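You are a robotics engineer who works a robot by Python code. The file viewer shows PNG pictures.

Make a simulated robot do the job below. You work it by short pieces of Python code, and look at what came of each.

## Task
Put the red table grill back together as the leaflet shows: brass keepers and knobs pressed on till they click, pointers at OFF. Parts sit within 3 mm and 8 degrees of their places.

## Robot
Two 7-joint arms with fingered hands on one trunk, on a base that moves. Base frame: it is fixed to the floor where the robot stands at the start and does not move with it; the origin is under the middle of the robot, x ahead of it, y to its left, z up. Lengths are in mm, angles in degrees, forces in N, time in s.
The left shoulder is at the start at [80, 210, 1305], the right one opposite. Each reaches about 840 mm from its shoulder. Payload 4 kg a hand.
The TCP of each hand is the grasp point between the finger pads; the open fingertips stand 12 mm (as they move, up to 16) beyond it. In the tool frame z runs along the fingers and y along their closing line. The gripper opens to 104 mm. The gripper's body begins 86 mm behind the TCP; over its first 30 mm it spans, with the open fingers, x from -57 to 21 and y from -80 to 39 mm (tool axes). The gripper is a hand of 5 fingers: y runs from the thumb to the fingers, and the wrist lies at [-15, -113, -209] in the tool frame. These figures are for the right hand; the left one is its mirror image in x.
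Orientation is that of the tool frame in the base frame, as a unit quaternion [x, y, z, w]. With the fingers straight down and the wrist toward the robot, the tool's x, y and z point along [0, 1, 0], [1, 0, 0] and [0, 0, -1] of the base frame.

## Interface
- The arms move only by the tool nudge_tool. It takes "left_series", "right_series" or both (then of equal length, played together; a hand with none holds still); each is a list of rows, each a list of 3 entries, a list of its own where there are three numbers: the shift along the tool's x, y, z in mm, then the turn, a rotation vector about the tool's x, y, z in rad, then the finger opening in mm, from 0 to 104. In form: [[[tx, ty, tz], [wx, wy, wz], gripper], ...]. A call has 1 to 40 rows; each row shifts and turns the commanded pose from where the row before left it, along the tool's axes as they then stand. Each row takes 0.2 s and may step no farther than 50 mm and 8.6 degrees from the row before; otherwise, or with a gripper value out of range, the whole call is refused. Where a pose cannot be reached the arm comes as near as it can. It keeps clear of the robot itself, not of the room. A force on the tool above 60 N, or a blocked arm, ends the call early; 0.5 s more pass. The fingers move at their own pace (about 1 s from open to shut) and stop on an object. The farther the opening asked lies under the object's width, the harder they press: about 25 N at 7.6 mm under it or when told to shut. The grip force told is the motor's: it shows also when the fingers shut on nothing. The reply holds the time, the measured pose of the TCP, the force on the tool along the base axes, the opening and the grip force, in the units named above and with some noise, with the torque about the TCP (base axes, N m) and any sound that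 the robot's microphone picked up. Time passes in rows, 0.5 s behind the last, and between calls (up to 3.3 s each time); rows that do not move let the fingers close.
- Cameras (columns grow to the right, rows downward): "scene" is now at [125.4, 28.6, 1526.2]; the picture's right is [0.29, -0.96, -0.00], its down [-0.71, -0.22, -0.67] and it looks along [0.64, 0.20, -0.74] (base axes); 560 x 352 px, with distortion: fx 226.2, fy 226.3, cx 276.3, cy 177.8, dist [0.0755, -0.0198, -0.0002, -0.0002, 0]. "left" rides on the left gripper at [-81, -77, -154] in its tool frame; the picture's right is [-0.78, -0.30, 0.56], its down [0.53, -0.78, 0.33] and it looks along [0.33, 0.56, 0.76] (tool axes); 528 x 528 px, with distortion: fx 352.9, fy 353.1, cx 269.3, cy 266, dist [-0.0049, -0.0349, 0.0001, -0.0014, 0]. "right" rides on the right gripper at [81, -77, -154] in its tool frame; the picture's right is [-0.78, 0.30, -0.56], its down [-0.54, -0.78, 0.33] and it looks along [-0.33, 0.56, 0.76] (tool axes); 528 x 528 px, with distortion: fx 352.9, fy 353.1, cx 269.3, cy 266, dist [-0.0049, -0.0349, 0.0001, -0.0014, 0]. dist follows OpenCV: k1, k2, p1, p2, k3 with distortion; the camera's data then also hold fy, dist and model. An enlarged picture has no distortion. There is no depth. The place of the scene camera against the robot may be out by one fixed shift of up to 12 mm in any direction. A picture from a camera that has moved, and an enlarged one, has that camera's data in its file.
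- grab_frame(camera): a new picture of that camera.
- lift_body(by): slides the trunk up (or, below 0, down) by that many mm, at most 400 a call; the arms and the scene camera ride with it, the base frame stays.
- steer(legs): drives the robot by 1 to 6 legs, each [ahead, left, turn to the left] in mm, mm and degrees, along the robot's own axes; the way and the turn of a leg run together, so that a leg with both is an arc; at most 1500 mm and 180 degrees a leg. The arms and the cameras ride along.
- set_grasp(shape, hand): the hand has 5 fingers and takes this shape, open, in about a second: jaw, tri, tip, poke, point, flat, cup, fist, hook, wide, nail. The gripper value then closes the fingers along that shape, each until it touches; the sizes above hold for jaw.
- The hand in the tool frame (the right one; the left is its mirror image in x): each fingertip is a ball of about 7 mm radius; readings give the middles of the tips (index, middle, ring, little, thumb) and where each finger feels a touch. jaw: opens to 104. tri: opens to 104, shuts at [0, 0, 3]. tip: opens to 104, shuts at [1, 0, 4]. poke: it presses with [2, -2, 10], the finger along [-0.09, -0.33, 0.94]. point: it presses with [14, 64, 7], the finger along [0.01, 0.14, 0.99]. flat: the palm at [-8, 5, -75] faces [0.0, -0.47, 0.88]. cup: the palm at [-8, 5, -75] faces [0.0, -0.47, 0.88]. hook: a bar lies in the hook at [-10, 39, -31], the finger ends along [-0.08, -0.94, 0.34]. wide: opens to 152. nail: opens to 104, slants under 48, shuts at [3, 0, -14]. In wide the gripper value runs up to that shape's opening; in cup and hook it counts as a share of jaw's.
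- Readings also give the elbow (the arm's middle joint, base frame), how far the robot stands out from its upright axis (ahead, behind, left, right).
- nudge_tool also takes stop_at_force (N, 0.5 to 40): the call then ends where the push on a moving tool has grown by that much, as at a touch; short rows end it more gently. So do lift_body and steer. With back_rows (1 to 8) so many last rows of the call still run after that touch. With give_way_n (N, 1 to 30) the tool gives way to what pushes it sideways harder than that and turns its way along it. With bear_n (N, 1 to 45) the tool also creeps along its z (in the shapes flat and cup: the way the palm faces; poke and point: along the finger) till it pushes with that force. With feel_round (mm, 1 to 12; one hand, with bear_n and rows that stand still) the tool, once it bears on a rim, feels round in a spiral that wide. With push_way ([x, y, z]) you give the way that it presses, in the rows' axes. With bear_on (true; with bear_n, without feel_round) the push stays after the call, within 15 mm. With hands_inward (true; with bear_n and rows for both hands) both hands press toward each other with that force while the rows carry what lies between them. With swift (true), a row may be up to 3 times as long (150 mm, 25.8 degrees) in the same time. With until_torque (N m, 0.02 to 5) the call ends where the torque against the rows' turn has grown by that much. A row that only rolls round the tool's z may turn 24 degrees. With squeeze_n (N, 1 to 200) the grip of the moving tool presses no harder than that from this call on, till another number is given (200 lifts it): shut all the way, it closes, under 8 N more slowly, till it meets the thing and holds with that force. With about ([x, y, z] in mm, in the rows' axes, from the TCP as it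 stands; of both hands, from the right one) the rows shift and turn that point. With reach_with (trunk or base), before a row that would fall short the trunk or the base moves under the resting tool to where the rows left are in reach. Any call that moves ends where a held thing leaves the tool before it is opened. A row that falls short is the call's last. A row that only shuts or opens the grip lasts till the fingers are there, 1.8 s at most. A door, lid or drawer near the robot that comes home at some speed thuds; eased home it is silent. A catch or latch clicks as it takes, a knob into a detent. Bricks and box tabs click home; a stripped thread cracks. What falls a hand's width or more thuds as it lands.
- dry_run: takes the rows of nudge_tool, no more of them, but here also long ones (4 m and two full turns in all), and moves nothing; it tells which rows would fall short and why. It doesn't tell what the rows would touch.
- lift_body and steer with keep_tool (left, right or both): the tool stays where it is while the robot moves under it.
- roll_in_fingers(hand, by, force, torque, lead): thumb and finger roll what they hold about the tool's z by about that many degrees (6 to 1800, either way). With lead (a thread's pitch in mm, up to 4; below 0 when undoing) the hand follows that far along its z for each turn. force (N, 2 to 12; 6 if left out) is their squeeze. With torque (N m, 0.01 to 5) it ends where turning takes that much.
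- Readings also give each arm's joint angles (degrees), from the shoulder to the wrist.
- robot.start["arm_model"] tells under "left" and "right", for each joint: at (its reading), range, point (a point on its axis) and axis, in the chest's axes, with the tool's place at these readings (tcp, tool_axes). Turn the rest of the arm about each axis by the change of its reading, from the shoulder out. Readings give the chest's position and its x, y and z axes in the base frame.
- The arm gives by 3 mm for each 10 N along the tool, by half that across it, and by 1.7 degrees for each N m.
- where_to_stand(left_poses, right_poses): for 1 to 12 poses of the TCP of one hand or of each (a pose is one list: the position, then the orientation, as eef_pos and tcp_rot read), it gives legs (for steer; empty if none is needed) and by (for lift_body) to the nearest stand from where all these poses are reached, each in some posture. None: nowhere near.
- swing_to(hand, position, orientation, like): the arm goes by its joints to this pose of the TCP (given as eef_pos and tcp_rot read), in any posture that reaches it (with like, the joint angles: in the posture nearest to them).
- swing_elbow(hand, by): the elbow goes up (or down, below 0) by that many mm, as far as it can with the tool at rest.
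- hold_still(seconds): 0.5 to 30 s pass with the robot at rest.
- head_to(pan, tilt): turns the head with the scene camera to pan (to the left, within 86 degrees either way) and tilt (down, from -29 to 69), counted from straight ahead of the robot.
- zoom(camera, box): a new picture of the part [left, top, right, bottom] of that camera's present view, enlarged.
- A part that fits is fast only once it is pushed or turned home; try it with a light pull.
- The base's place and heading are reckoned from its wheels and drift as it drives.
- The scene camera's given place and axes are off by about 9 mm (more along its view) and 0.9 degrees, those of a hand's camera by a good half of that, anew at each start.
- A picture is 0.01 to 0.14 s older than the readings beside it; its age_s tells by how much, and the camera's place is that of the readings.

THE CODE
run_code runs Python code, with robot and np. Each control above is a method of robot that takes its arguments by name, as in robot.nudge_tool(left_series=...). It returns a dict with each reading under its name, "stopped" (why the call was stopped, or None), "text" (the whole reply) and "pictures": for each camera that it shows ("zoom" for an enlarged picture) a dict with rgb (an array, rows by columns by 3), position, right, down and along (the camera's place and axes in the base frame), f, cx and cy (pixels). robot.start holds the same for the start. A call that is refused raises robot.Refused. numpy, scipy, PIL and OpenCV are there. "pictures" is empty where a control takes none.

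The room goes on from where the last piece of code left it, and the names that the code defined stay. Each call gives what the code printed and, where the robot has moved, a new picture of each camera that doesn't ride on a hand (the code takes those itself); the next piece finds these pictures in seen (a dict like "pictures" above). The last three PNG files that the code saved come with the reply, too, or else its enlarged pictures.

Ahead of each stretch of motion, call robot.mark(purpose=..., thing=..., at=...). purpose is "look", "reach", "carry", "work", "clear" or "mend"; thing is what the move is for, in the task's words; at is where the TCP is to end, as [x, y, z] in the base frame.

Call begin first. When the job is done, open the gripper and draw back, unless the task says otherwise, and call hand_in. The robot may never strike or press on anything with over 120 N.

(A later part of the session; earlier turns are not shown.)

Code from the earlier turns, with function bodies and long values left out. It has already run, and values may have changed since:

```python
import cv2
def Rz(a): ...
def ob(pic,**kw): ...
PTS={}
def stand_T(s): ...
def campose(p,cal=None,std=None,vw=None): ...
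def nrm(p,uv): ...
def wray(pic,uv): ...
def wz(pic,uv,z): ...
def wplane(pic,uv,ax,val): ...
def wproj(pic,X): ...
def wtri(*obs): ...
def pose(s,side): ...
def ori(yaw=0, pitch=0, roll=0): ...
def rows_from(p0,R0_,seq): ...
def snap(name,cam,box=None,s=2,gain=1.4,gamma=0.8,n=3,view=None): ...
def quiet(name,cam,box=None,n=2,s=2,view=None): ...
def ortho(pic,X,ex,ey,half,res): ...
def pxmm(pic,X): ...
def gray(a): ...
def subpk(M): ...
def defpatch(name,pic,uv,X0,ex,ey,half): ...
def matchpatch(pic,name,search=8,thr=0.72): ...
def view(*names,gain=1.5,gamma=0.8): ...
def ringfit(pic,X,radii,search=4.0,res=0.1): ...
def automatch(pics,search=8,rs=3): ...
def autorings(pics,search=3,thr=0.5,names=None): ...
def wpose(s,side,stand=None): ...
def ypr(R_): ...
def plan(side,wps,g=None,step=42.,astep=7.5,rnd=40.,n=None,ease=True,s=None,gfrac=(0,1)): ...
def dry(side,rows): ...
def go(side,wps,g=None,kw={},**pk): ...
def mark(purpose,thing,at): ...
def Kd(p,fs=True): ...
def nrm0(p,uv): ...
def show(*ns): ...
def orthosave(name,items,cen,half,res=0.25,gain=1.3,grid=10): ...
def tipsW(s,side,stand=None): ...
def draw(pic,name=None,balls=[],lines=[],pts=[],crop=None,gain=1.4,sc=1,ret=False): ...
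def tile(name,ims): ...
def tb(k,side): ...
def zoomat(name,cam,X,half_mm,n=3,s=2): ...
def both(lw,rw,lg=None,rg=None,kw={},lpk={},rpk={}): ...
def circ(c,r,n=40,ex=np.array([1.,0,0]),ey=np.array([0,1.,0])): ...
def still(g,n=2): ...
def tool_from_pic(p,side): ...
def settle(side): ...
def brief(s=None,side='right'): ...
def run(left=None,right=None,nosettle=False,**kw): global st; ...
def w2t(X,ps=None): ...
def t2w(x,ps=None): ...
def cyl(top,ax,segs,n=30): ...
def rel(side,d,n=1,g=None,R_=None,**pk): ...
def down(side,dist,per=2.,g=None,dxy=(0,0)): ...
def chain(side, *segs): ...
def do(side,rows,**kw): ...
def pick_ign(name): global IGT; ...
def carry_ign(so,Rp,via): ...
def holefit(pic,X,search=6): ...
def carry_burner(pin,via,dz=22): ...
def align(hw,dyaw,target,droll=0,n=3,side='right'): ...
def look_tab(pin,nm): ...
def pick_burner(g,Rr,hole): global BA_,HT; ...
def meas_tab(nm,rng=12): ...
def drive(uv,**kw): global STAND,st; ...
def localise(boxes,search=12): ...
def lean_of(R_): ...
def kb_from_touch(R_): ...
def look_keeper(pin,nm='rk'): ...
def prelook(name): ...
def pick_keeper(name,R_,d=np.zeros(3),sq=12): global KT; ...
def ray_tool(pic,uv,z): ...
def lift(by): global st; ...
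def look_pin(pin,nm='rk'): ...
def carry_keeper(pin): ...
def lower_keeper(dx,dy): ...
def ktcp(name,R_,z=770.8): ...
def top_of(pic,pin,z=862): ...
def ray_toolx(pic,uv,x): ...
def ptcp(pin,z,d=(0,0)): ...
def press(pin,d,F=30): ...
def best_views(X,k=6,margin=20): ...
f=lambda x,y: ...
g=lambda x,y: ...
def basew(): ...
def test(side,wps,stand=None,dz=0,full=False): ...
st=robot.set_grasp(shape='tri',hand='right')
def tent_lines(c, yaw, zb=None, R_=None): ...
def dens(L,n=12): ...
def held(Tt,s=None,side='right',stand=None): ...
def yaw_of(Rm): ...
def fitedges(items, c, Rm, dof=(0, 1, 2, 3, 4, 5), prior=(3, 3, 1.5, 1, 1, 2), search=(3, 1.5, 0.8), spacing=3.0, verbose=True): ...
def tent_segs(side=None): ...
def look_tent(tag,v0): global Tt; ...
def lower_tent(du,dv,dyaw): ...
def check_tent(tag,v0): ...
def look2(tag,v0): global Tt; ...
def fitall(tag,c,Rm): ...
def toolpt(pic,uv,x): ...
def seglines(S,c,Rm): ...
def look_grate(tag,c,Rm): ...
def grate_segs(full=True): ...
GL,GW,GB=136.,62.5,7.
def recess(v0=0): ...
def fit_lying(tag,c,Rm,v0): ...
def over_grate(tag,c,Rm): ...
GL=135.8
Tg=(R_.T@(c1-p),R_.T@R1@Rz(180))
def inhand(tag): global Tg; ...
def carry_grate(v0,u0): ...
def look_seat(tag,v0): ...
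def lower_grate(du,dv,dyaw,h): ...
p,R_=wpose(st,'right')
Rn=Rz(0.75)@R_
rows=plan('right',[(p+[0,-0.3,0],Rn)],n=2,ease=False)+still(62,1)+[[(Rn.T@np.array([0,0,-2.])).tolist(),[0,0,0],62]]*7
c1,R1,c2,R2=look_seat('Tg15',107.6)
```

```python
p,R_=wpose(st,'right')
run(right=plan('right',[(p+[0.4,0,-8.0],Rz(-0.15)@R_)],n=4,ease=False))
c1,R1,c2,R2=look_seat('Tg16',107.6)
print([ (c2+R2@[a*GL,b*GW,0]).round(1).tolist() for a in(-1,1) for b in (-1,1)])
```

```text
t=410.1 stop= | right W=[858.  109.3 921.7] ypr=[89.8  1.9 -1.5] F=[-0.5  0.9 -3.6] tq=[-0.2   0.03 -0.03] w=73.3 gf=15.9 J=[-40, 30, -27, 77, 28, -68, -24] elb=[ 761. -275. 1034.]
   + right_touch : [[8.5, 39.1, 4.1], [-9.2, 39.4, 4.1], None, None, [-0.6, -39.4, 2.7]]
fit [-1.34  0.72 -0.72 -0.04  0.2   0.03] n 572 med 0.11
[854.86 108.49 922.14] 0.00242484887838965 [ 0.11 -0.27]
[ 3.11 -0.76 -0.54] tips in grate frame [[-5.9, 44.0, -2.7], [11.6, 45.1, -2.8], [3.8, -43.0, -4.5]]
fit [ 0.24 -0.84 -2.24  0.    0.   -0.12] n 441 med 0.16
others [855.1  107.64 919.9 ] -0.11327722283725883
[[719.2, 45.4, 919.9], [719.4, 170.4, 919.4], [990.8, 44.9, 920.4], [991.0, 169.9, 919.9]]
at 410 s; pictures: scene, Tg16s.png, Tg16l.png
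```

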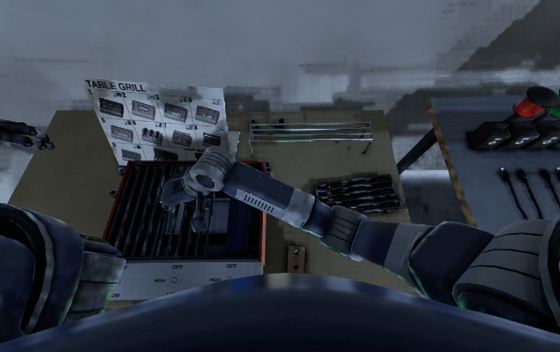

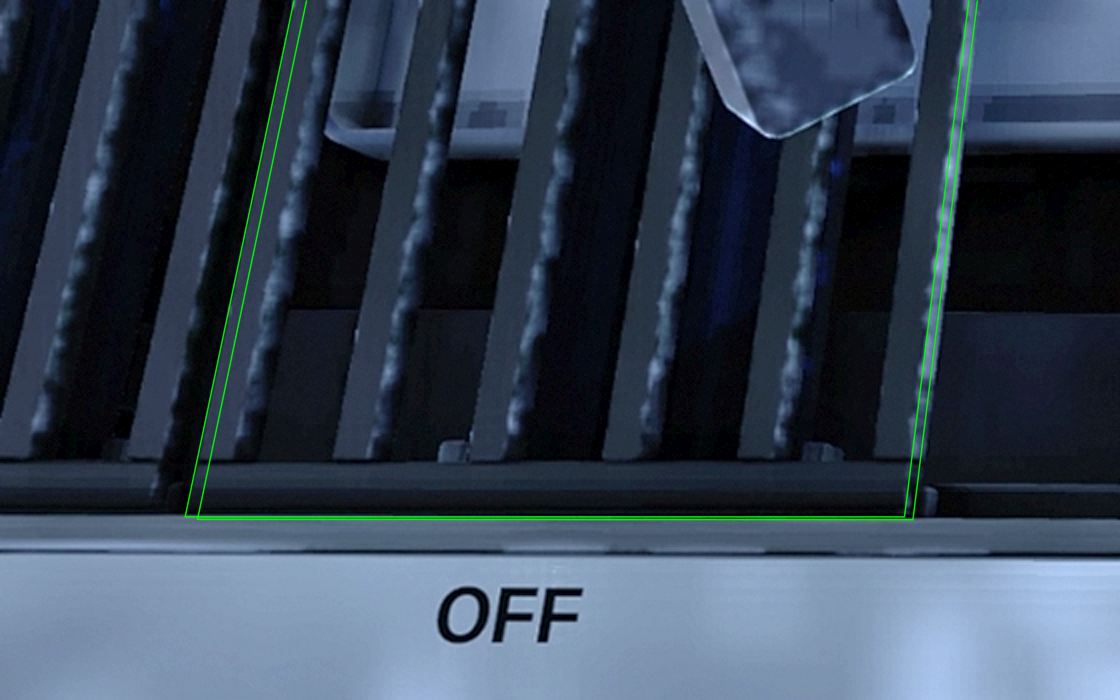

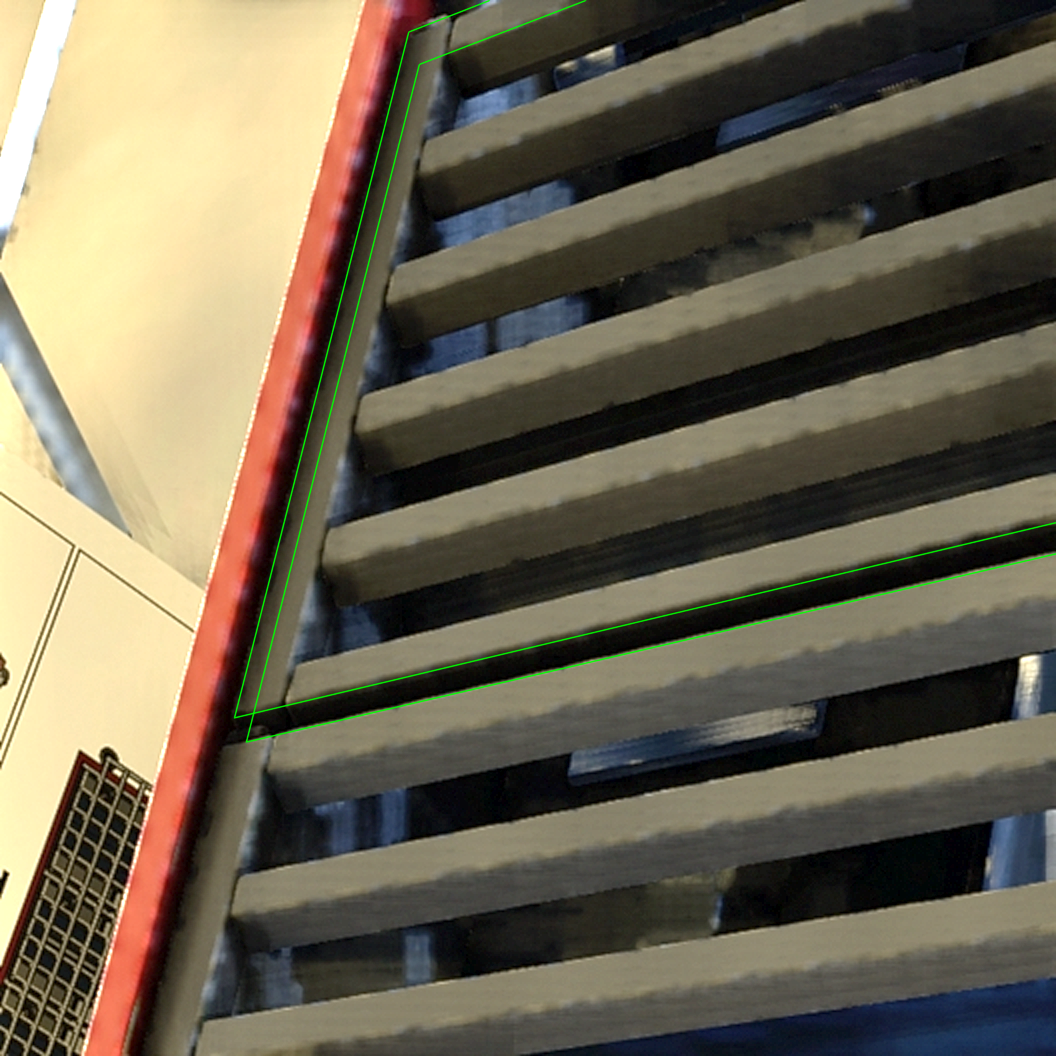

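```python
p,R_=wpose(st,'right'); cg3=np.array([937.4,-402.5,781.2]); Rgp=ori(8.3,2.0,0)
mark('clear','grate 2 of 3',p+[0,0,25])
run(right=chain('right',('still',77,3),([(p+[0,0,24],R_)],dict(n=3))))
mark('reach','grate 3 of 3',(cg3[0],cg3[1],778))
go('right',[((870,40,965),ori(82,2)),((905,-200,962),ori(45,2)),((cg3[0],cg3[1],875),Rgp),((cg3[0],cg3[1],799),Rgp)],rnd=30)
c1,R1,off=over_grate('Tg17',cg3,Rz(98.3))
```

```text
t=412.6 stop= | right W=[856.8 109.  943.6] ypr=[89.8  1.8 -1.3] F=[ 0.2 -0.9  0.5] tq=[ 0.   -0.02  0.01] w=76.1 gf=0.1 J=[-40, 32, -27, 80, 28, -71, -22] elb=[ 767. -272. 1040.]
t=416.4 stop= | right W=[ 938.4 -401.6  798.6] ypr=[8.3 2.1 0. ] F=[ 0.1  0.6 -0.2] tq=[-0.03 -0.03  0.02] w=76.5 gf=0.0 J=[6, -19, 12, 100, 26, -48, -36] elb=[ 539. -340. 1025.]
fit [-0.31 -0.75  0.38  0.    0.   -0.02] n 926 med 0.1
[ 937.09 -403.25  781.58] 98.28076030826962
tips in grate frame [[10.6, -46.8, 14.6], [-7.3, -46.7, 14.8], [1.4, 45.7, 12.2]]
at 416 s; pictures: scene, a.png, Tg17s.png
```

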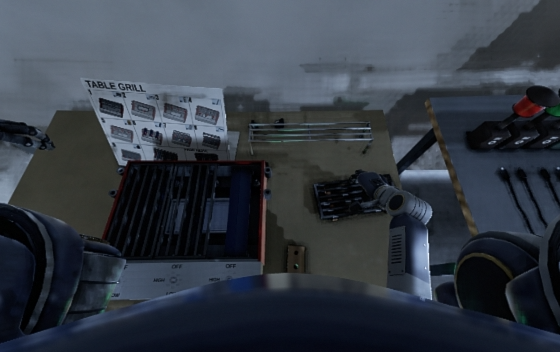

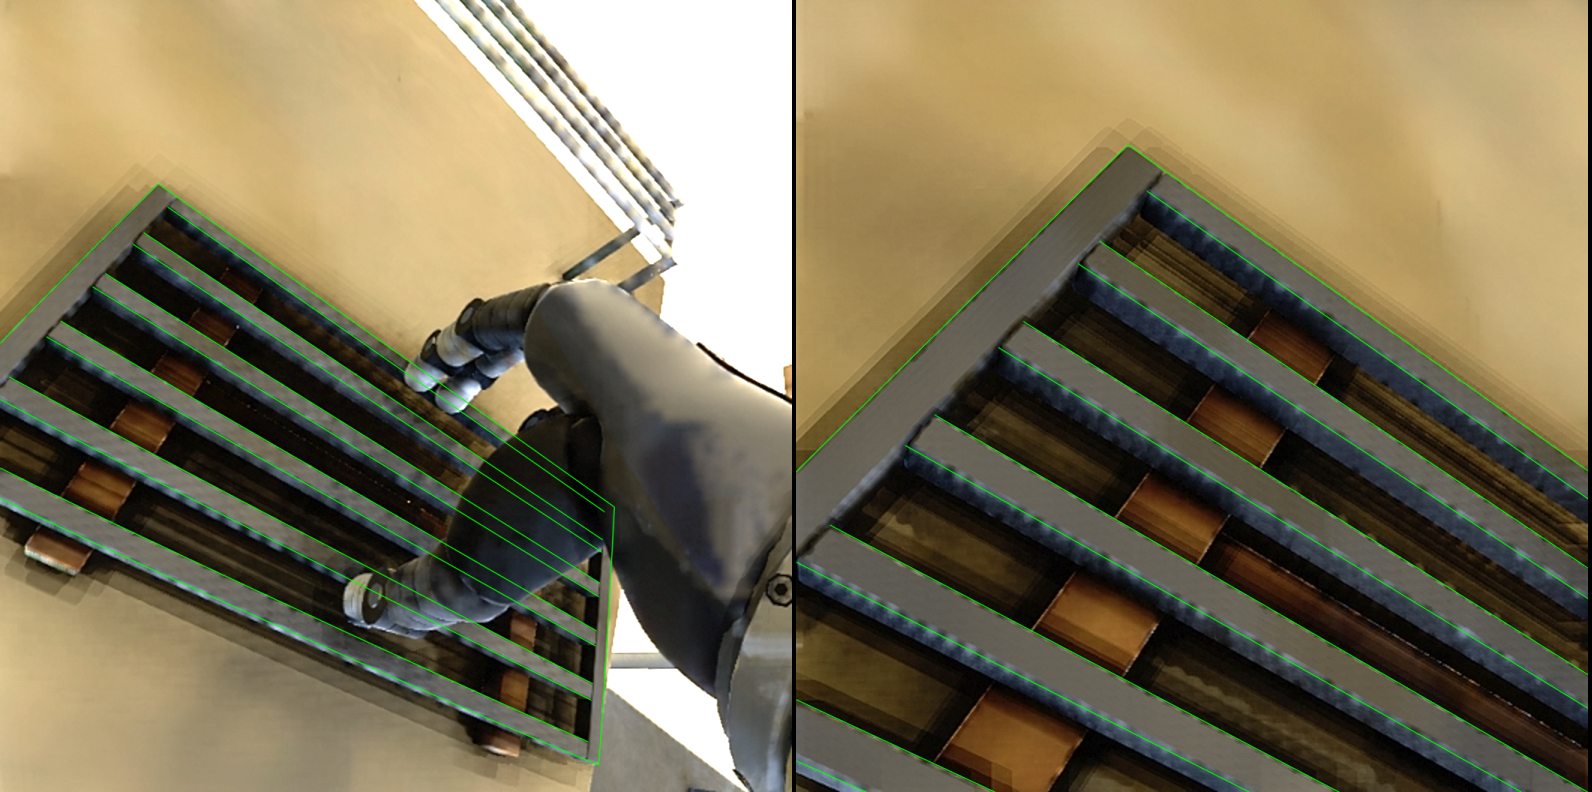

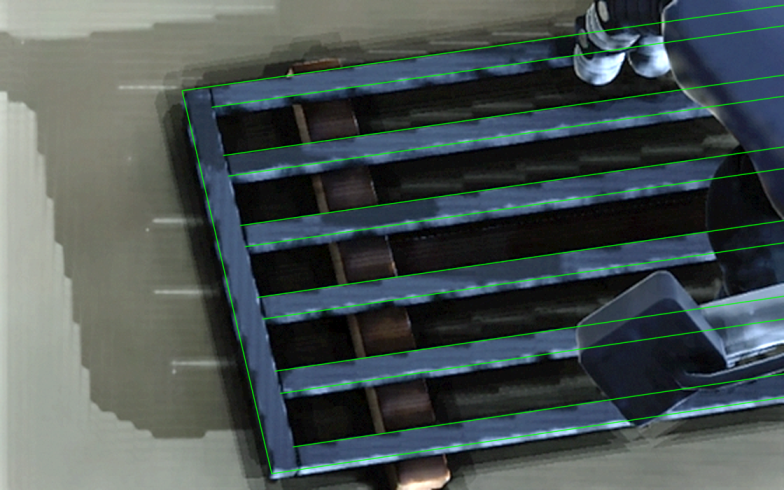

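```python
p,R_=wpose(st,'right'); d=R1@np.array([-off[0],-off[1],0])*0.7
rows=rel('right',[d[0],d[1],-8],n=2,ease=False)+down('right',12.8,2.15)
run(right=rows)
t=(tipsW(st,'right')-c1)@R1; print('tips in grate frame',t[[0,1,4]].round(1).tolist())
run(right=still(62,5),squeeze_n=16)
quiet('Tg18','right',None,n=3); c1,R1=fitedges([('Tg18',grate_segs())],c1,R1,dof=(0,1,2,5),search=(3,2,1.2),spacing=4); print(c1)
t=(tipsW(st,'right')-c1)@R1; print('tips in grate frame',t[[0,1,4]].round(1).tolist(),st['right_fingertips'])
```

```text
t=418.4 stop= | right W=[ 938.  -405.1  778.3] ypr=[ 8.3  2.5 -0.1] F=[-1.8  0.6  5.3] tq=[ 0.   -0.29 -0.01] w=75.7 gf=0.1 J=[5, -19, 13, 96, 29, -44, -39] elb=[ 539. -346. 1027.]
   + right_touch : [None, [-9.1, 52.0, 1.2], None, None, [0.1, -43.7, 1.6]]
tips in grate frame [[7.0, -47.3, -4.9], [-10.8, -45.9, -5.1], [-2.1, 46.6, -8.5]]
t=419.8 stop= | right W=[ 938.5 -404.7  777.9] ypr=[ 8.3  2.3 -0.1] F=[-0.9  0.1  4.4] tq=[-0.01 -0.09  0.04] w=73.3 gf=16.1 J=[5, -18, 13, 96, 28, -44, -39] elb=[ 540. -345. 1026.]
   + right_touch : [[7.9, 38.0, 4.1], [-8.8, 41.1, 3.0], None, None, [0.3, -39.8, 1.7]]
fit [ 0.23 -0.89 -1.62  0.    0.    0.02] n 566 med 0.13
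[ 937.33 -404.14  779.96]
tips in grate frame [[6.5, -44.1, -3.5], [-9.7, -44.4, -4.7], [-0.4, 42.6, -6.8]] [[7.2, 43.0, 3.1], [-9.0, 43.2, 4.4], [-25.1, -7.1, -63.4], [-36.4, -7.0, -68.9], [0.4, -43.8, 3.0]]
at 420 s; pictures: scene
```

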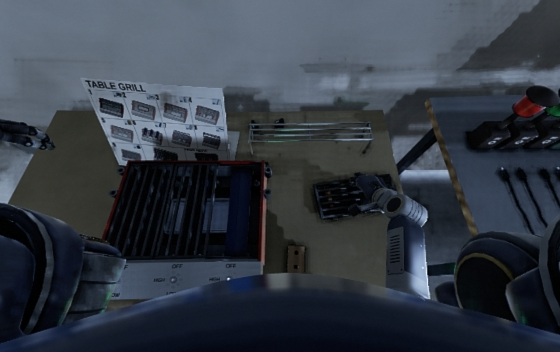

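```python
p,R_=wpose(st,'right'); Tg=(R_.T@(c1-p),R_.T@R1@Rz(180))
mark('carry','grate 3 of 3',(855,-22,919))
run(right=[[(R_.T@np.array([0,0,h])).tolist(),[0,0,0],62] for h in (2.5,3.5,6,10,14,12,6)])
c,Rm=inhand('Tg19'); t=(tipsW(st,'right')-c)@Rm
assert t[4,2]<-4.5 and t[0,2]<-2.2 and t[1,2]<-2.2
def carry_grate(v0,u0):
    tg=np.array([u0,v0,920.3]); Rt=Rz(-0.35)@Tg[1].T; pt=tg-Rt@Tg[0]; print(pt,ypr(Rt)); y=ypr(Rt)
    o=lambda a: Rz(a-y[0])@Rt
    wp=[((935,-385,912),o(16)),((912,-285,958),o(45)),((870,-110,957),o(80)),((pt[0],v0-10,950),Rt),(pt+[0,0,18.5],Rt)]
    go('right',wp,step=32,astep=6.5,rnd=35)
carry_grate(-22.0,854.6)
c1,R1,c2,R2=look_seat('Tg20',-22.0)
print([ (c2+R2@[a*GL,b*GW,0]).round(1).tolist() for a in(-1,1) for b in (-1,1)])
```

```text
t=421.7 stop= | right W=[ 937.4 -403.1  830.1] ypr=[8.3 1.9 0. ] F=[ 0.  -0.6 -8.6] tq=[-0.01  0.02 -0.02] w=73.4 gf=15.9 J=[6, -19, 13, 107, 25, -54, -34] elb=[ 537. -341. 1026.]
   + right_touch : [[9.0, 37.5, 4.1], [-9.5, 38.2, 3.5], None, None, [-0.1, -38.9, 3.3]]
fit [-0.13 -0.08 -1.42 -0.11 -0.02 -0.06] n 568 med 0.15
[ 936.16 -402.63  830.72] -81.79776764902641 [ 0.04 -0.35]
[ 0.69 -1.14 -0.71] tips in grate frame [[-6.6, 44.2, -2.1], [9.6, 44.5, -3.4], [0.3, -42.5, -5.4]]
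Traceback (most recent call last):
  File "code190", line 5, in <module>
    assert t[4,2]<-4.5 and t[0,2]<-2.2 and t[1,2]<-2.2
           ^^^^^^^^^^^^^^^^^^^^^^^^^^^^^^^^^^^^^^^^^^^
AssertionError
at 422 s; pictures: scene
```

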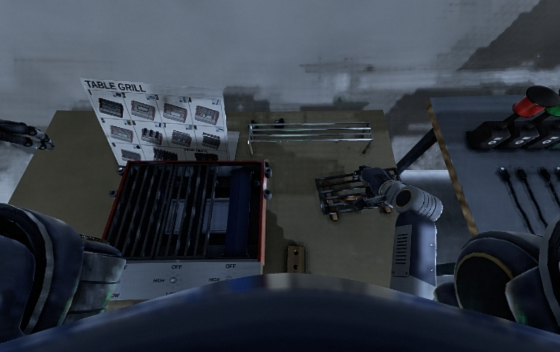

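```python
def carry_grate(v0,u0):
    tg=np.array([u0,v0,920.3]); Rt=Rz(-0.35)@Tg[1].T; pt=tg-Rt@Tg[0]; print(pt,ypr(Rt)); y=ypr(Rt)
    o=lambda a: Rz(a-y[0])@Rt
    wp=[((935,-385,912),o(16)),((912,-285,958),o(45)),((870,-110,957),o(80)),((pt[0],v0-10,950),Rt),(pt+[0,0,18.5],Rt)]
    go('right',wp,step=32,astep=6.5,rnd=35)
carry_grate(-22.0,854.6)
c1,R1,c2,R2=look_seat('Tg20',-22.0)
print([ (c2+R2@[a*GL,b*GW,0]).round(1).tolist() for a in(-1,1) for b in (-1,1)])
```

```text
[855.3  -20.84 919.64] [89.73  2.27  0.04]
t=425.7 stop= | right W=[854.8 -22.3 939.1] ypr=[89.6  2.1 -0. ] F=[-0.  -0.4 -6.6] tq=[ 0.02 -0.07  0.  ] w=72.6 gf=15.7 J=[-30, 11, -16, 103, 29, -83, -38] elb=[ 691. -338. 1003.]
   + right_touch : [[8.9, 38.3, 3.8], [-8.2, 39.0, 4.1], None, None, [-0.1, -38.9, 3.4]]
fit [-1.65 -0.14 -0.24 -0.   -0.21  0.27] n 534 med 0.12
[852.48 -23.55 939.57] -0.21338372459083627 [ 0.3  -0.13]
[ 2.34 -1.29 -0.48] tips in grate frame [[-6.6, 44.6, -2.5], [9.8, 44.9, -2.2], [1.8, -42.3, -5.2]]
fit [ 0.81 -0.2  -1.76  0.    0.    0.01] n 250 med 0.08
others [853.29 -23.75 937.8 ] -0.20495783846329063
[[717.3, -85.8, 937.2], [717.7, 39.2, 936.9], [988.9, -86.7, 938.7], [989.3, 38.3, 938.4]]
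at 426 s; pictures: scene, Tg20s.png, Tg20l.png
```

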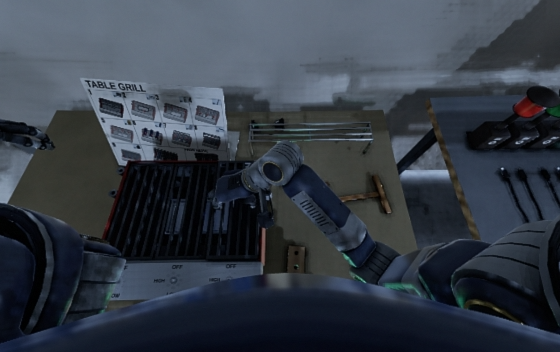

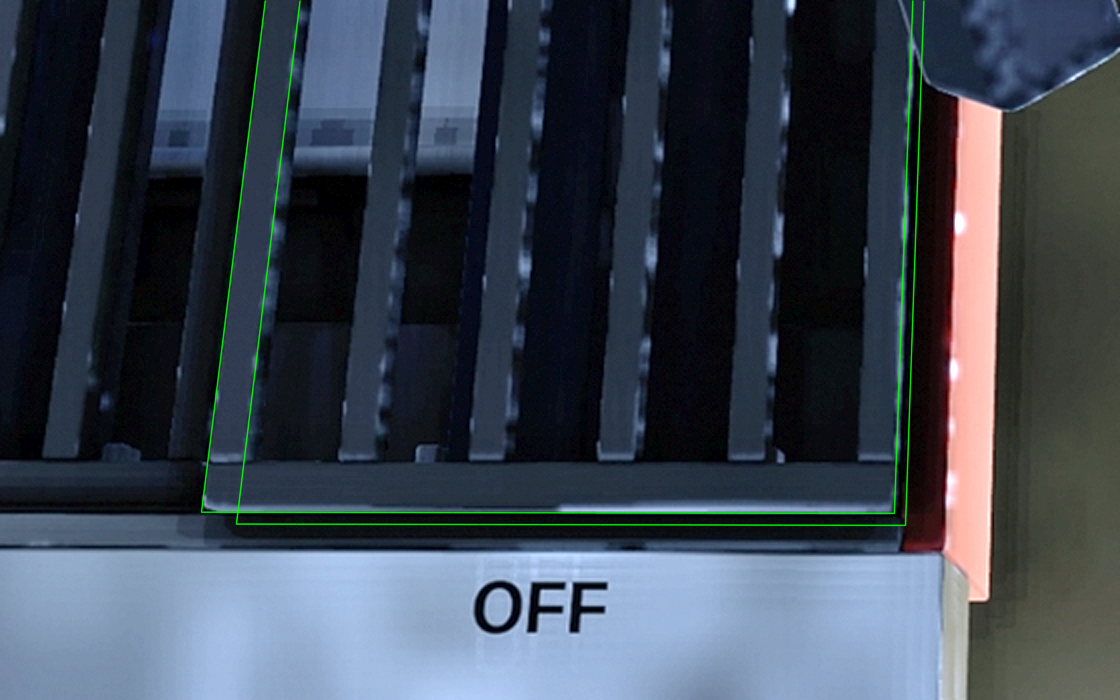

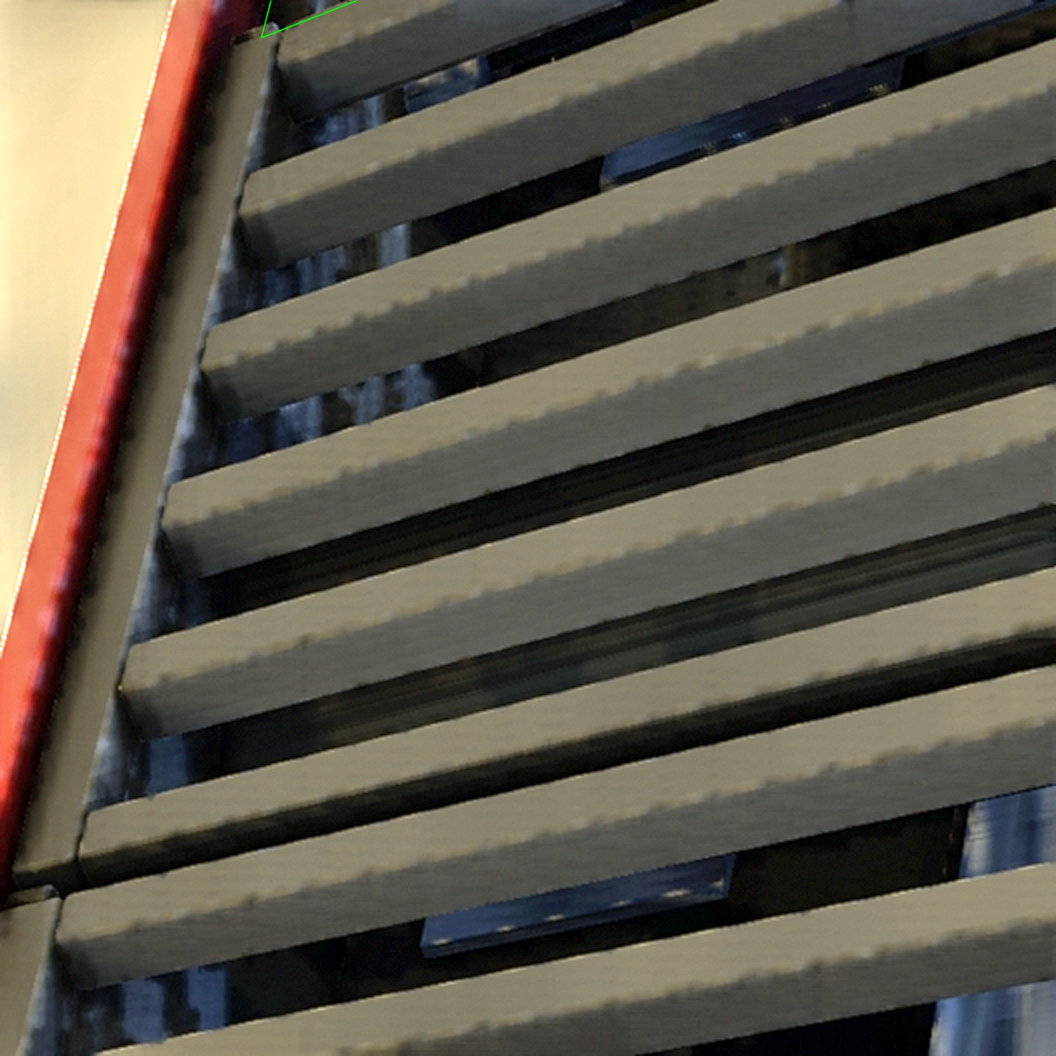

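```python
p,R_=wpose(st,'right')
rows=plan('right',[(p+[1.1,1.1,-1.0],R_)],n=1,ease=False)+[[(R_.T@np.array([0,0,-h])).tolist(),[0,0,0],62] for h in (2,3,3.5,3.5,3.5,3,1.5)]
run(right=rows,stop_at_force=14)
def look_seatR(tag,v0):
    c1,R1=inhand(tag+'r'); zoomat(tag+'s','scene',np.array([745,v0,925.]),70,n=4); zoomat(tag+'b','right',np.array([985,v0-40,922.]),45)
    c2,R2=fitedges([(tag+'s',grate_segs())],c1,R1,dof=(0,1,2,5),search=(3,2,1.2),spacing=4); print('others',c2,yaw_of(R2))
    draw(tag+'s',lines=seglines(grate_segs(False),c2,R2),gain=2.5); tile('a',[draw(tag+k,ret=True,sc=0.75,gain=2) for k in 'rb'])
    print([ (c1+R1@[a*GL,b*GW,0]).round(1).tolist() for a in(-1,1) for b in (-1,1)])
    return c1,R1,c2,R2
c1,R1,c2,R2=look_seatR('Tg21',-22.0)
```

```text
t=427.6 stop= | right W=[855.1 -19.1 919.7] ypr=[89.5  2.3 -0.3] F=[ 1.5  0.2 -1.3] tq=[-0.09 -0.01 -0.03] w=72.5 gf=15.6 J=[-30, 10, -17, 100, 28, -79, -40] elb=[ 683. -343. 1008.]
   + right_touch : [[8.1, 37.3, 3.5], [-7.8, 38.1, 3.3], None, None, [-0.4, -39.1, 2.9]]
fit [-0.93 -0.36  1.22 -0.69  0.48  0.11] n 539 med 0.13
[851.84 -20.77 921.3 ] -0.23205898326691443 [ 0.05 -0.62]
[ 3.26 -1.61 -1.72] tips in grate frame [[-5.6, 45.0, -3.2], [10.8, 45.3, -2.8], [2.7, -41.9, -6.9]]
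fit [ 2.48 -1.39 -1.45  0.    0.   -0.07] n 252 med 0.13
others [854.32 -22.16 919.84] -0.3013774424817313
[[715.8, -82.7, 921.8], [716.3, 42.3, 920.5], [987.4, -83.8, 922.1], [987.9, 41.2, 920.7]]
at 428 s; pictures: scene, Tg21s.png, a.png
```

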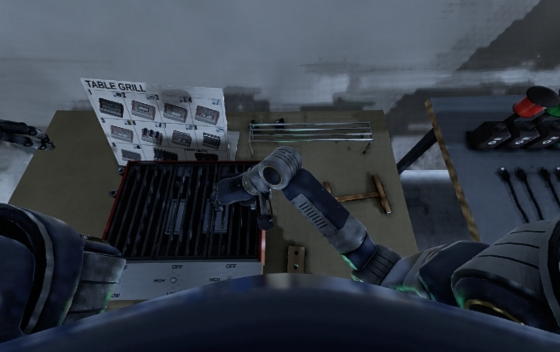

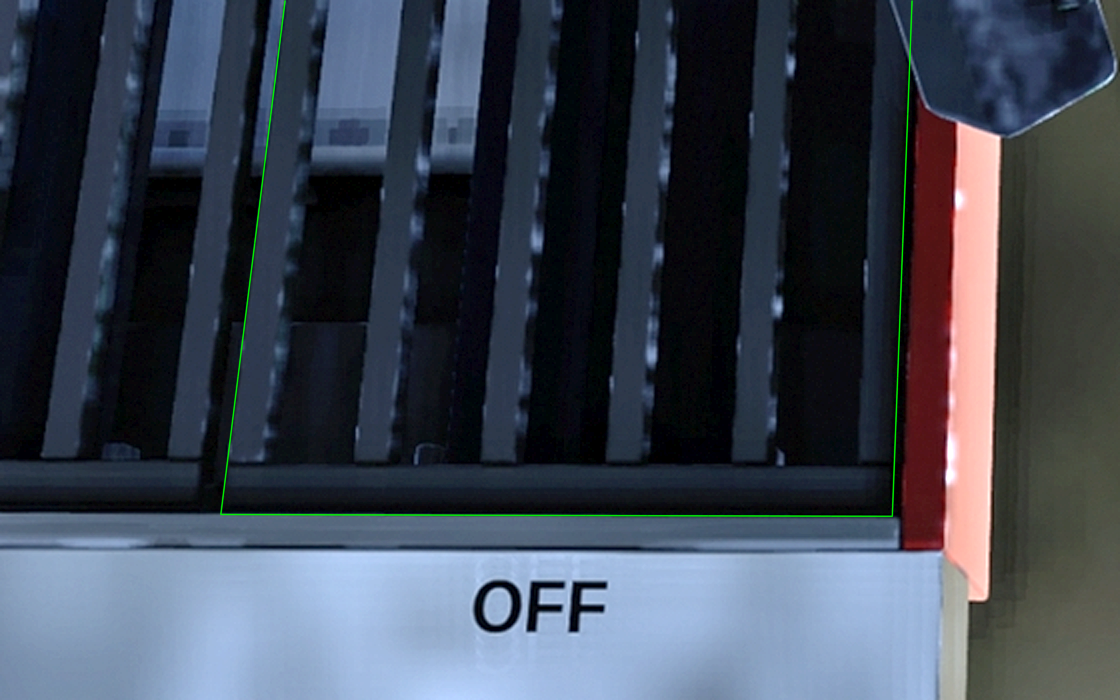

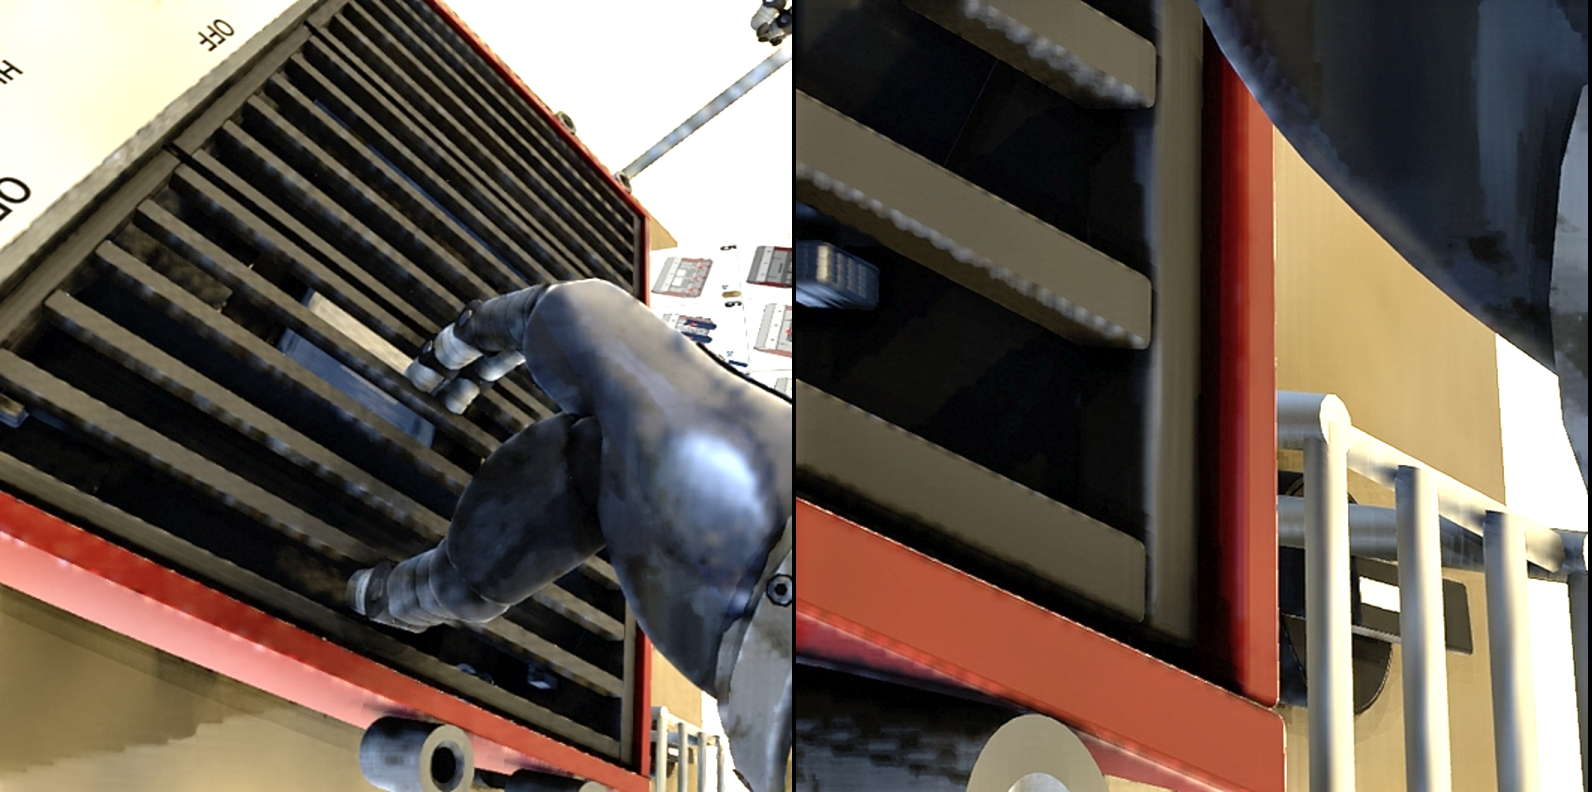

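```python
print(st['trunk travel left (down, up)'],st['stands out'])
zoomat('Tk1','scene',np.array([1230,-100,790.]),75,n=6); zoomat('Tk2','scene',np.array([1152,-248,850.]),60,n=6)
tile('a',[draw('Tkn5',ret=True,sc=0.75,gain=1.6),draw('Tk1',ret=True,sc=0.75,gain=3)]); draw('Tk2',gain=2)
for nm,X in [('A',(1265,-50,780)),('B',(1265,-155,780)),('C',(1065,-70,780)),('mid',(1152,-248,850))]:
    print(nm)
    for o in best_views(np.array(X,float),12): print('  ',o)
```

```text
[-679.0, 161.0] [438.0, 270.0, 758.0, 296.0]
A
   (np.float64(5.0), 'Tg21b', 427.6, [-0.85, -0.11, 0.51], [865.0, 969.0])
   (np.float64(3.73), 'Tk1', 427.6, [-0.63, -0.1, 0.77], [378.0, 275.0])
   (np.float64(3.55), 'Tkn5', 321.1, [-0.69, -0.04, 0.72], [383.0, 257.0])
   (np.float64(3.0), 'r3b', 7.0, [-0.56, 0.02, 0.83], [451.0, 151.0])
   (np.float64(2.89), 'l4a', 10.8, [-0.61, 0.71, 0.34], [651.0, 601.0])
   (np.float64(2.59), 'l7a', 20.9, [-0.79, 0.25, 0.56], [48.0, 99.0])
   (np.float64(2.52), 'r2a', 4.3, [-0.65, -0.02, 0.76], [944.0, 867.0])
   (np.float64(2.39), 'r2d', 4.3, [-0.65, -0.02, 0.76], [286.0, 144.0])
   (np.float64(2.38), 's13b', 45.8, [-0.7, 0.07, 0.71], [270.0, 134.0])
   (np.float64(2.38), 'r3c', 7.0, [-0.56, 0.02, 0.83], [769.0, 841.0])
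   (np.float64(2.32), 'l12b', 35.1, [-0.75, 0.35, 0.56], [907.0, 462.0])
   (np.float64(2.09), 'l4b', 10.8, [-0.61, 0.71, 0.34], [33.0, 1011.0])
B
   (np.float64(4.36), 'r26a', 93.4, [-0.91, 0.27, 0.31], [945.0, 407.0])
   (np.float64(4.28), 'r25a', 87.9, [-0.9, 0.27, 0.34], [877.0, 398.0])
   (np.float64(3.8), 'rk2', 280.3, [-0.74, 0.61, 0.3], [1024.0, 170.0])
   (np.float64(3.79), 'rk3', 282.5, [-0.74, 0.61, 0.29], [1015.0, 175.0])
   (np.float64(3.79), 'Tk2', 427.6, [-0.63, 0.01, 0.77], [143.0, 159.0])
   (np.float64(3.75), 'Tk1', 427.6, [-0.63, 0.01, 0.77], [784.0, 270.0])
   (np.float64(3.55), 'Tkn5', 321.1, [-0.69, 0.06, 0.72], [777.0, 252.0])
   (np.float64(2.95), 'r3b', 7.0, [-0.55, 0.19, 0.81], [728.0, 334.0])
   (np.float64(2.63), 'l4a', 10.8, [-0.56, 0.77, 0.31], [666.0, 374.0])
   (np.float64(2.37), 'r2d', 4.3, [-0.65, 0.13, 0.75], [509.0, 304.0])
   (np.float64(2.35), 's13b', 45.8, [-0.69, 0.17, 0.7], [537.0, 130.0])
   (np.float64(2.34), 'r3c', 7.0, [-0.55, 0.19, 0.81], [989.0, 986.0])
C
   (np.float64(7.55), 'Tb5l', 361.9, [-0.38, 0.6, 0.7], [142.0, 800.0])
   (np.float64(7.52), 'Tb7l', 365.7, [-0.38, 0.6, 0.7], [154.0, 843.0])
   (np.float64(7.52), 'Tb6l', 363.4, [-0.38, 0.6, 0.7], [155.0, 842.0])
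   (np.float64(6.91), 'r26a', 93.4, [-0.85, 0.18, 0.5], [481.0, 202.0])
   (np.float64(6.67), 'r25a', 87.9, [-0.83, 0.18, 0.53], [391.0, 189.0])
   (np.float64(5.5), 'rk2', 280.3, [-0.59, 0.68, 0.43], [1035.0, 674.0])
   (np.float64(4.46), 'Tg20l', 425.7, [-0.34, 0.74, 0.59], [177.0, 421.0])
   (np.float64(4.06), 'skR', 280.3, [-0.51, 0.21, 0.83], [608.0, 108.0])
   (np.float64(4.06), 'sk', 258.0, [-0.51, 0.21, 0.83], [683.0, 110.0])
   (np.float64(3.96), 'r33s', 131.5, [-0.57, 0.11, 0.81], [740.0, 169.0])
   (np.float64(3.93), 'a', 91.0, [-0.57, 0.11, 0.81], [524.0, 172.0])
   (np.float64(3.7), 'Tg14l', 407.0, [-0.34, 0.74, 0.59], [367.0, 350.0])
mid
   (np.float64(4.32), 'Tk2', 427.6, [-0.59, 0.13, 0.8], [566.0, 353.0])
   (np.float64(3.52), 'Tt35', 321.1, [-0.65, 0.17, 0.74], [237.0, 372.0])
   (np.float64(3.42), 'r3b', 7.0, [-0.43, 0.39, 0.82], [956.0, 711.0])
   (np.float64(2.78), 'r2d', 4.3, [-0.57, 0.32, 0.76], [699.0, 577.0])
   (np.float64(2.65), 'r43', 168.5, [-0.98, -0.11, 0.16], [800.0, 630.0])
   (np.float64(2.6), 's13c', 45.8, [-0.64, 0.29, 0.71], [79.0, 216.0])
   (np.float64(2.6), 's13b', 45.8, [-0.64, 0.29, 0.71], [865.0, 223.0])
   (np.float64(1.9), 'l4b', 10.8, [-0.43, 0.88, 0.23], [53.0, 454.0])
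   (np.float64(1.67), 'r44', 173.7, [-0.82, 0.17, 0.55], [432.0, 939.0])
   (np.float64(1.54), 'r25', 87.9, [-0.82, 0.52, 0.25], [654.0, 833.0])
   (np.float64(1.49), 'rk', 269.1, [-0.73, 0.6, 0.33], [867.0, 677.0])
   (np.float64(1.42), 's45', 177.7, [-0.58, 0.39, 0.72], [580.0, 148.0])
at 428 s; pictures: a.png, Tk2.png
```

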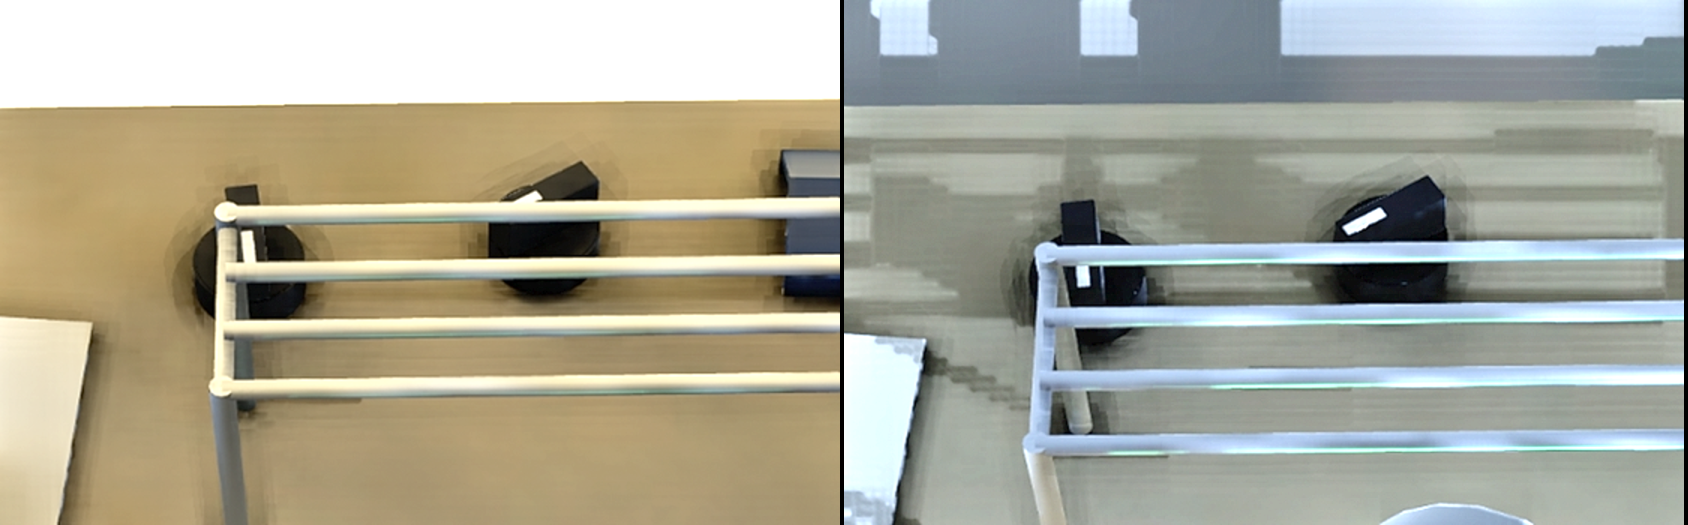

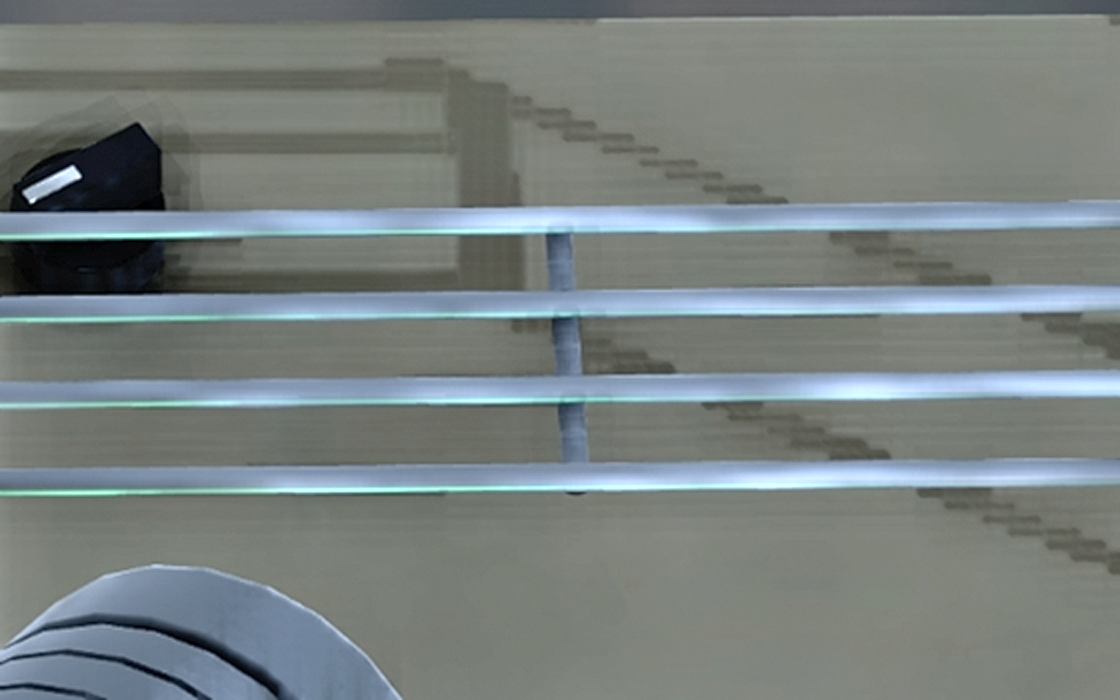

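```python
def crop_at(nm,X,half,gain=2.2,size=400):
    uv=wproj(nm,X)[0]; k=pxmm(nm,np.array(X,float)); h=int(half*k); I=draw(nm,ret=True,gain=gain); I=np.pad(I,((h,h),(h,h),(0,0)))
    x,y=int(uv[0])+h,int(uv[1])+h; return cv2.resize(I[max(y-h,0):y+h,max(x-h,0):x+h],(size,size),interpolation=cv2.INTER_CUBIC)
bv=best_views(np.array([1065,-70,780.]),40); print([(o[1],o[0],o[3]) for o in bv])
tile('a',[crop_at(k,(1065,-70,780),45) for k in ['r3b','r3c','r2d','l4a']])
tile('b',[crop_at(k,(1265,-155,780),45) for k in ['r3b','r3c','r2d','l4a']])
bs=best_views(PTS['spR'],8)+best_views(PTS['spL'],8); print([(o[1],o[0],o[3]) for o in bs])
tile('c',[crop_at(o[1],PTS['spR']-[0,0,5],18,1.2) for o in bs[:2]]+[crop_at(o[1],PTS['spL']-[0,0,5],18,1.2) for o in bs[8:10]])
```

```text
[('Tb5l', np.float64(7.55), [-0.38, 0.6, 0.7]), ('Tb7l', np.float64(7.52), [-0.38, 0.6, 0.7]), ('Tb6l', np.float64(7.52), [-0.38, 0.6, 0.7]), ('r26a', np.float64(6.91), [-0.85, 0.18, 0.5]), ('r25a', np.float64(6.67), [-0.83, 0.18, 0.53]), ('rk2', np.float64(5.5), [-0.59, 0.68, 0.43]), ('Tg20l', np.float64(4.46), [-0.34, 0.74, 0.59]), ('skR', np.float64(4.06), [-0.51, 0.21, 0.83]), ('sk', np.float64(4.06), [-0.51, 0.21, 0.83]), ('r33s', np.float64(3.96), [-0.57, 0.11, 0.81]), ('a', np.float64(3.93), [-0.57, 0.11, 0.81]), ('Tg14l', np.float64(3.7), [-0.34, 0.74, 0.59]), ('Tg13l', np.float64(3.7), [-0.34, 0.74, 0.59]), ('Tg15l', np.float64(3.69), [-0.33, 0.74, 0.59]), ('Tg16l', np.float64(3.67), [-0.34, 0.74, 0.59]), ('s25', np.float64(3.49), [-0.57, 0.11, 0.81]), ('r3b', np.float64(3.47), [-0.27, 0.06, 0.96]), ('l7a', np.float64(3.31), [-0.6, 0.37, 0.71]), ('r3a', np.float64(3.28), [-0.27, 0.06, 0.96]), ('Tb8l', np.float64(3.17), [-0.38, 0.6, 0.7]), ('r2b', np.float64(2.92), [-0.43, 0.01, 0.9]), ('s3b', np.float64(2.91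), [-0.57, 0.11, 0.81]), ('loc6_2', np.float64(2.89), [-0.48, -0.09, 0.88]), ('r2d', np.float64(2.85), [-0.43, 0.01, 0.9]), ('s13b', np.float64(2.7), [-0.57, 0.11, 0.81]), ('s2c', np.float64(2.67), [-0.64, 0.08, 0.77]), ('l12a', np.float64(2.48), [-0.56, 0.47, 0.68]), ('r43', np.float64(2.41), [-0.6, -0.7, 0.39]), ('l4b', np.float64(2.35), [-0.4, 0.83, 0.38]), ('r4', np.float64(2.21), [-0.6, -0.64, 0.48]), ('r3', np.float64(2.09), [-0.56, -0.61, 0.56]), ('r25', np.float64(2.03), [-0.83, 0.18, 0.53]), ('rk', np.float64(1.96), [-0.72, 0.3, 0.63]), ('r41w', np.float64(1.89), [-0.51, 0.21, 0.83]), ('r40w', np.float64(1.89), [-0.51, 0.21, 0.83]), ('r31', np.float64(1.86), [-0.34, 0.72, 0.61]), ('s32', np.float64(1.84), [-0.57, 0.11, 0.81]), ('s29', np.float64(1.84), [-0.57, 0.11, 0.81]), ('r33w', np.float64(1.84), [-0.57, 0.11, 0.81]), ('r30w', np.float64(1.84), [-0.57, 0.11, 0.81])]
[('r13c', np.float64(6.99), [-0.7, -0.7, -0.12]), ('loc5_2', np.float64(3.86), [-0.19, -0.13, 0.97]), ('s2e', np.float64(3.73), [-0.36, 0.04, 0.93]), ('s3d', np.float64(3.72), [-0.22, 0.08, 0.97]), ('Tb8s', np.float64(3.27), [-0.02, -0.2, 0.98]), ('s7c', np.float64(3.04), [-0.22, 0.08, 0.97]), ('s12b', np.float64(3.03), [-0.22, 0.08, 0.97]), ('s13', np.float64(2.96), [-0.22, 0.08, 0.97]), ('s7f', np.float64(5.43), [-0.1, -0.2, 0.97]), ('s5f', np.float64(5.42), [-0.1, -0.2, 0.97]), ('s6f', np.float64(5.39), [-0.1, -0.2, 0.97]), ('l2a', np.float64(5.29), [0.04, -0.27, 0.96]), ('s3c', np.float64(4.5), [-0.21, -0.33, 0.92]), ('loc5_1', np.float64(3.39), [-0.17, -0.49, 0.86]), ('s2b', np.float64(3.18), [-0.34, -0.35, 0.87]), ('s7c', np.float64(2.87), [-0.21, -0.33, 0.92])]
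at 428 s; pictures: a.png, b.png, c.png
```

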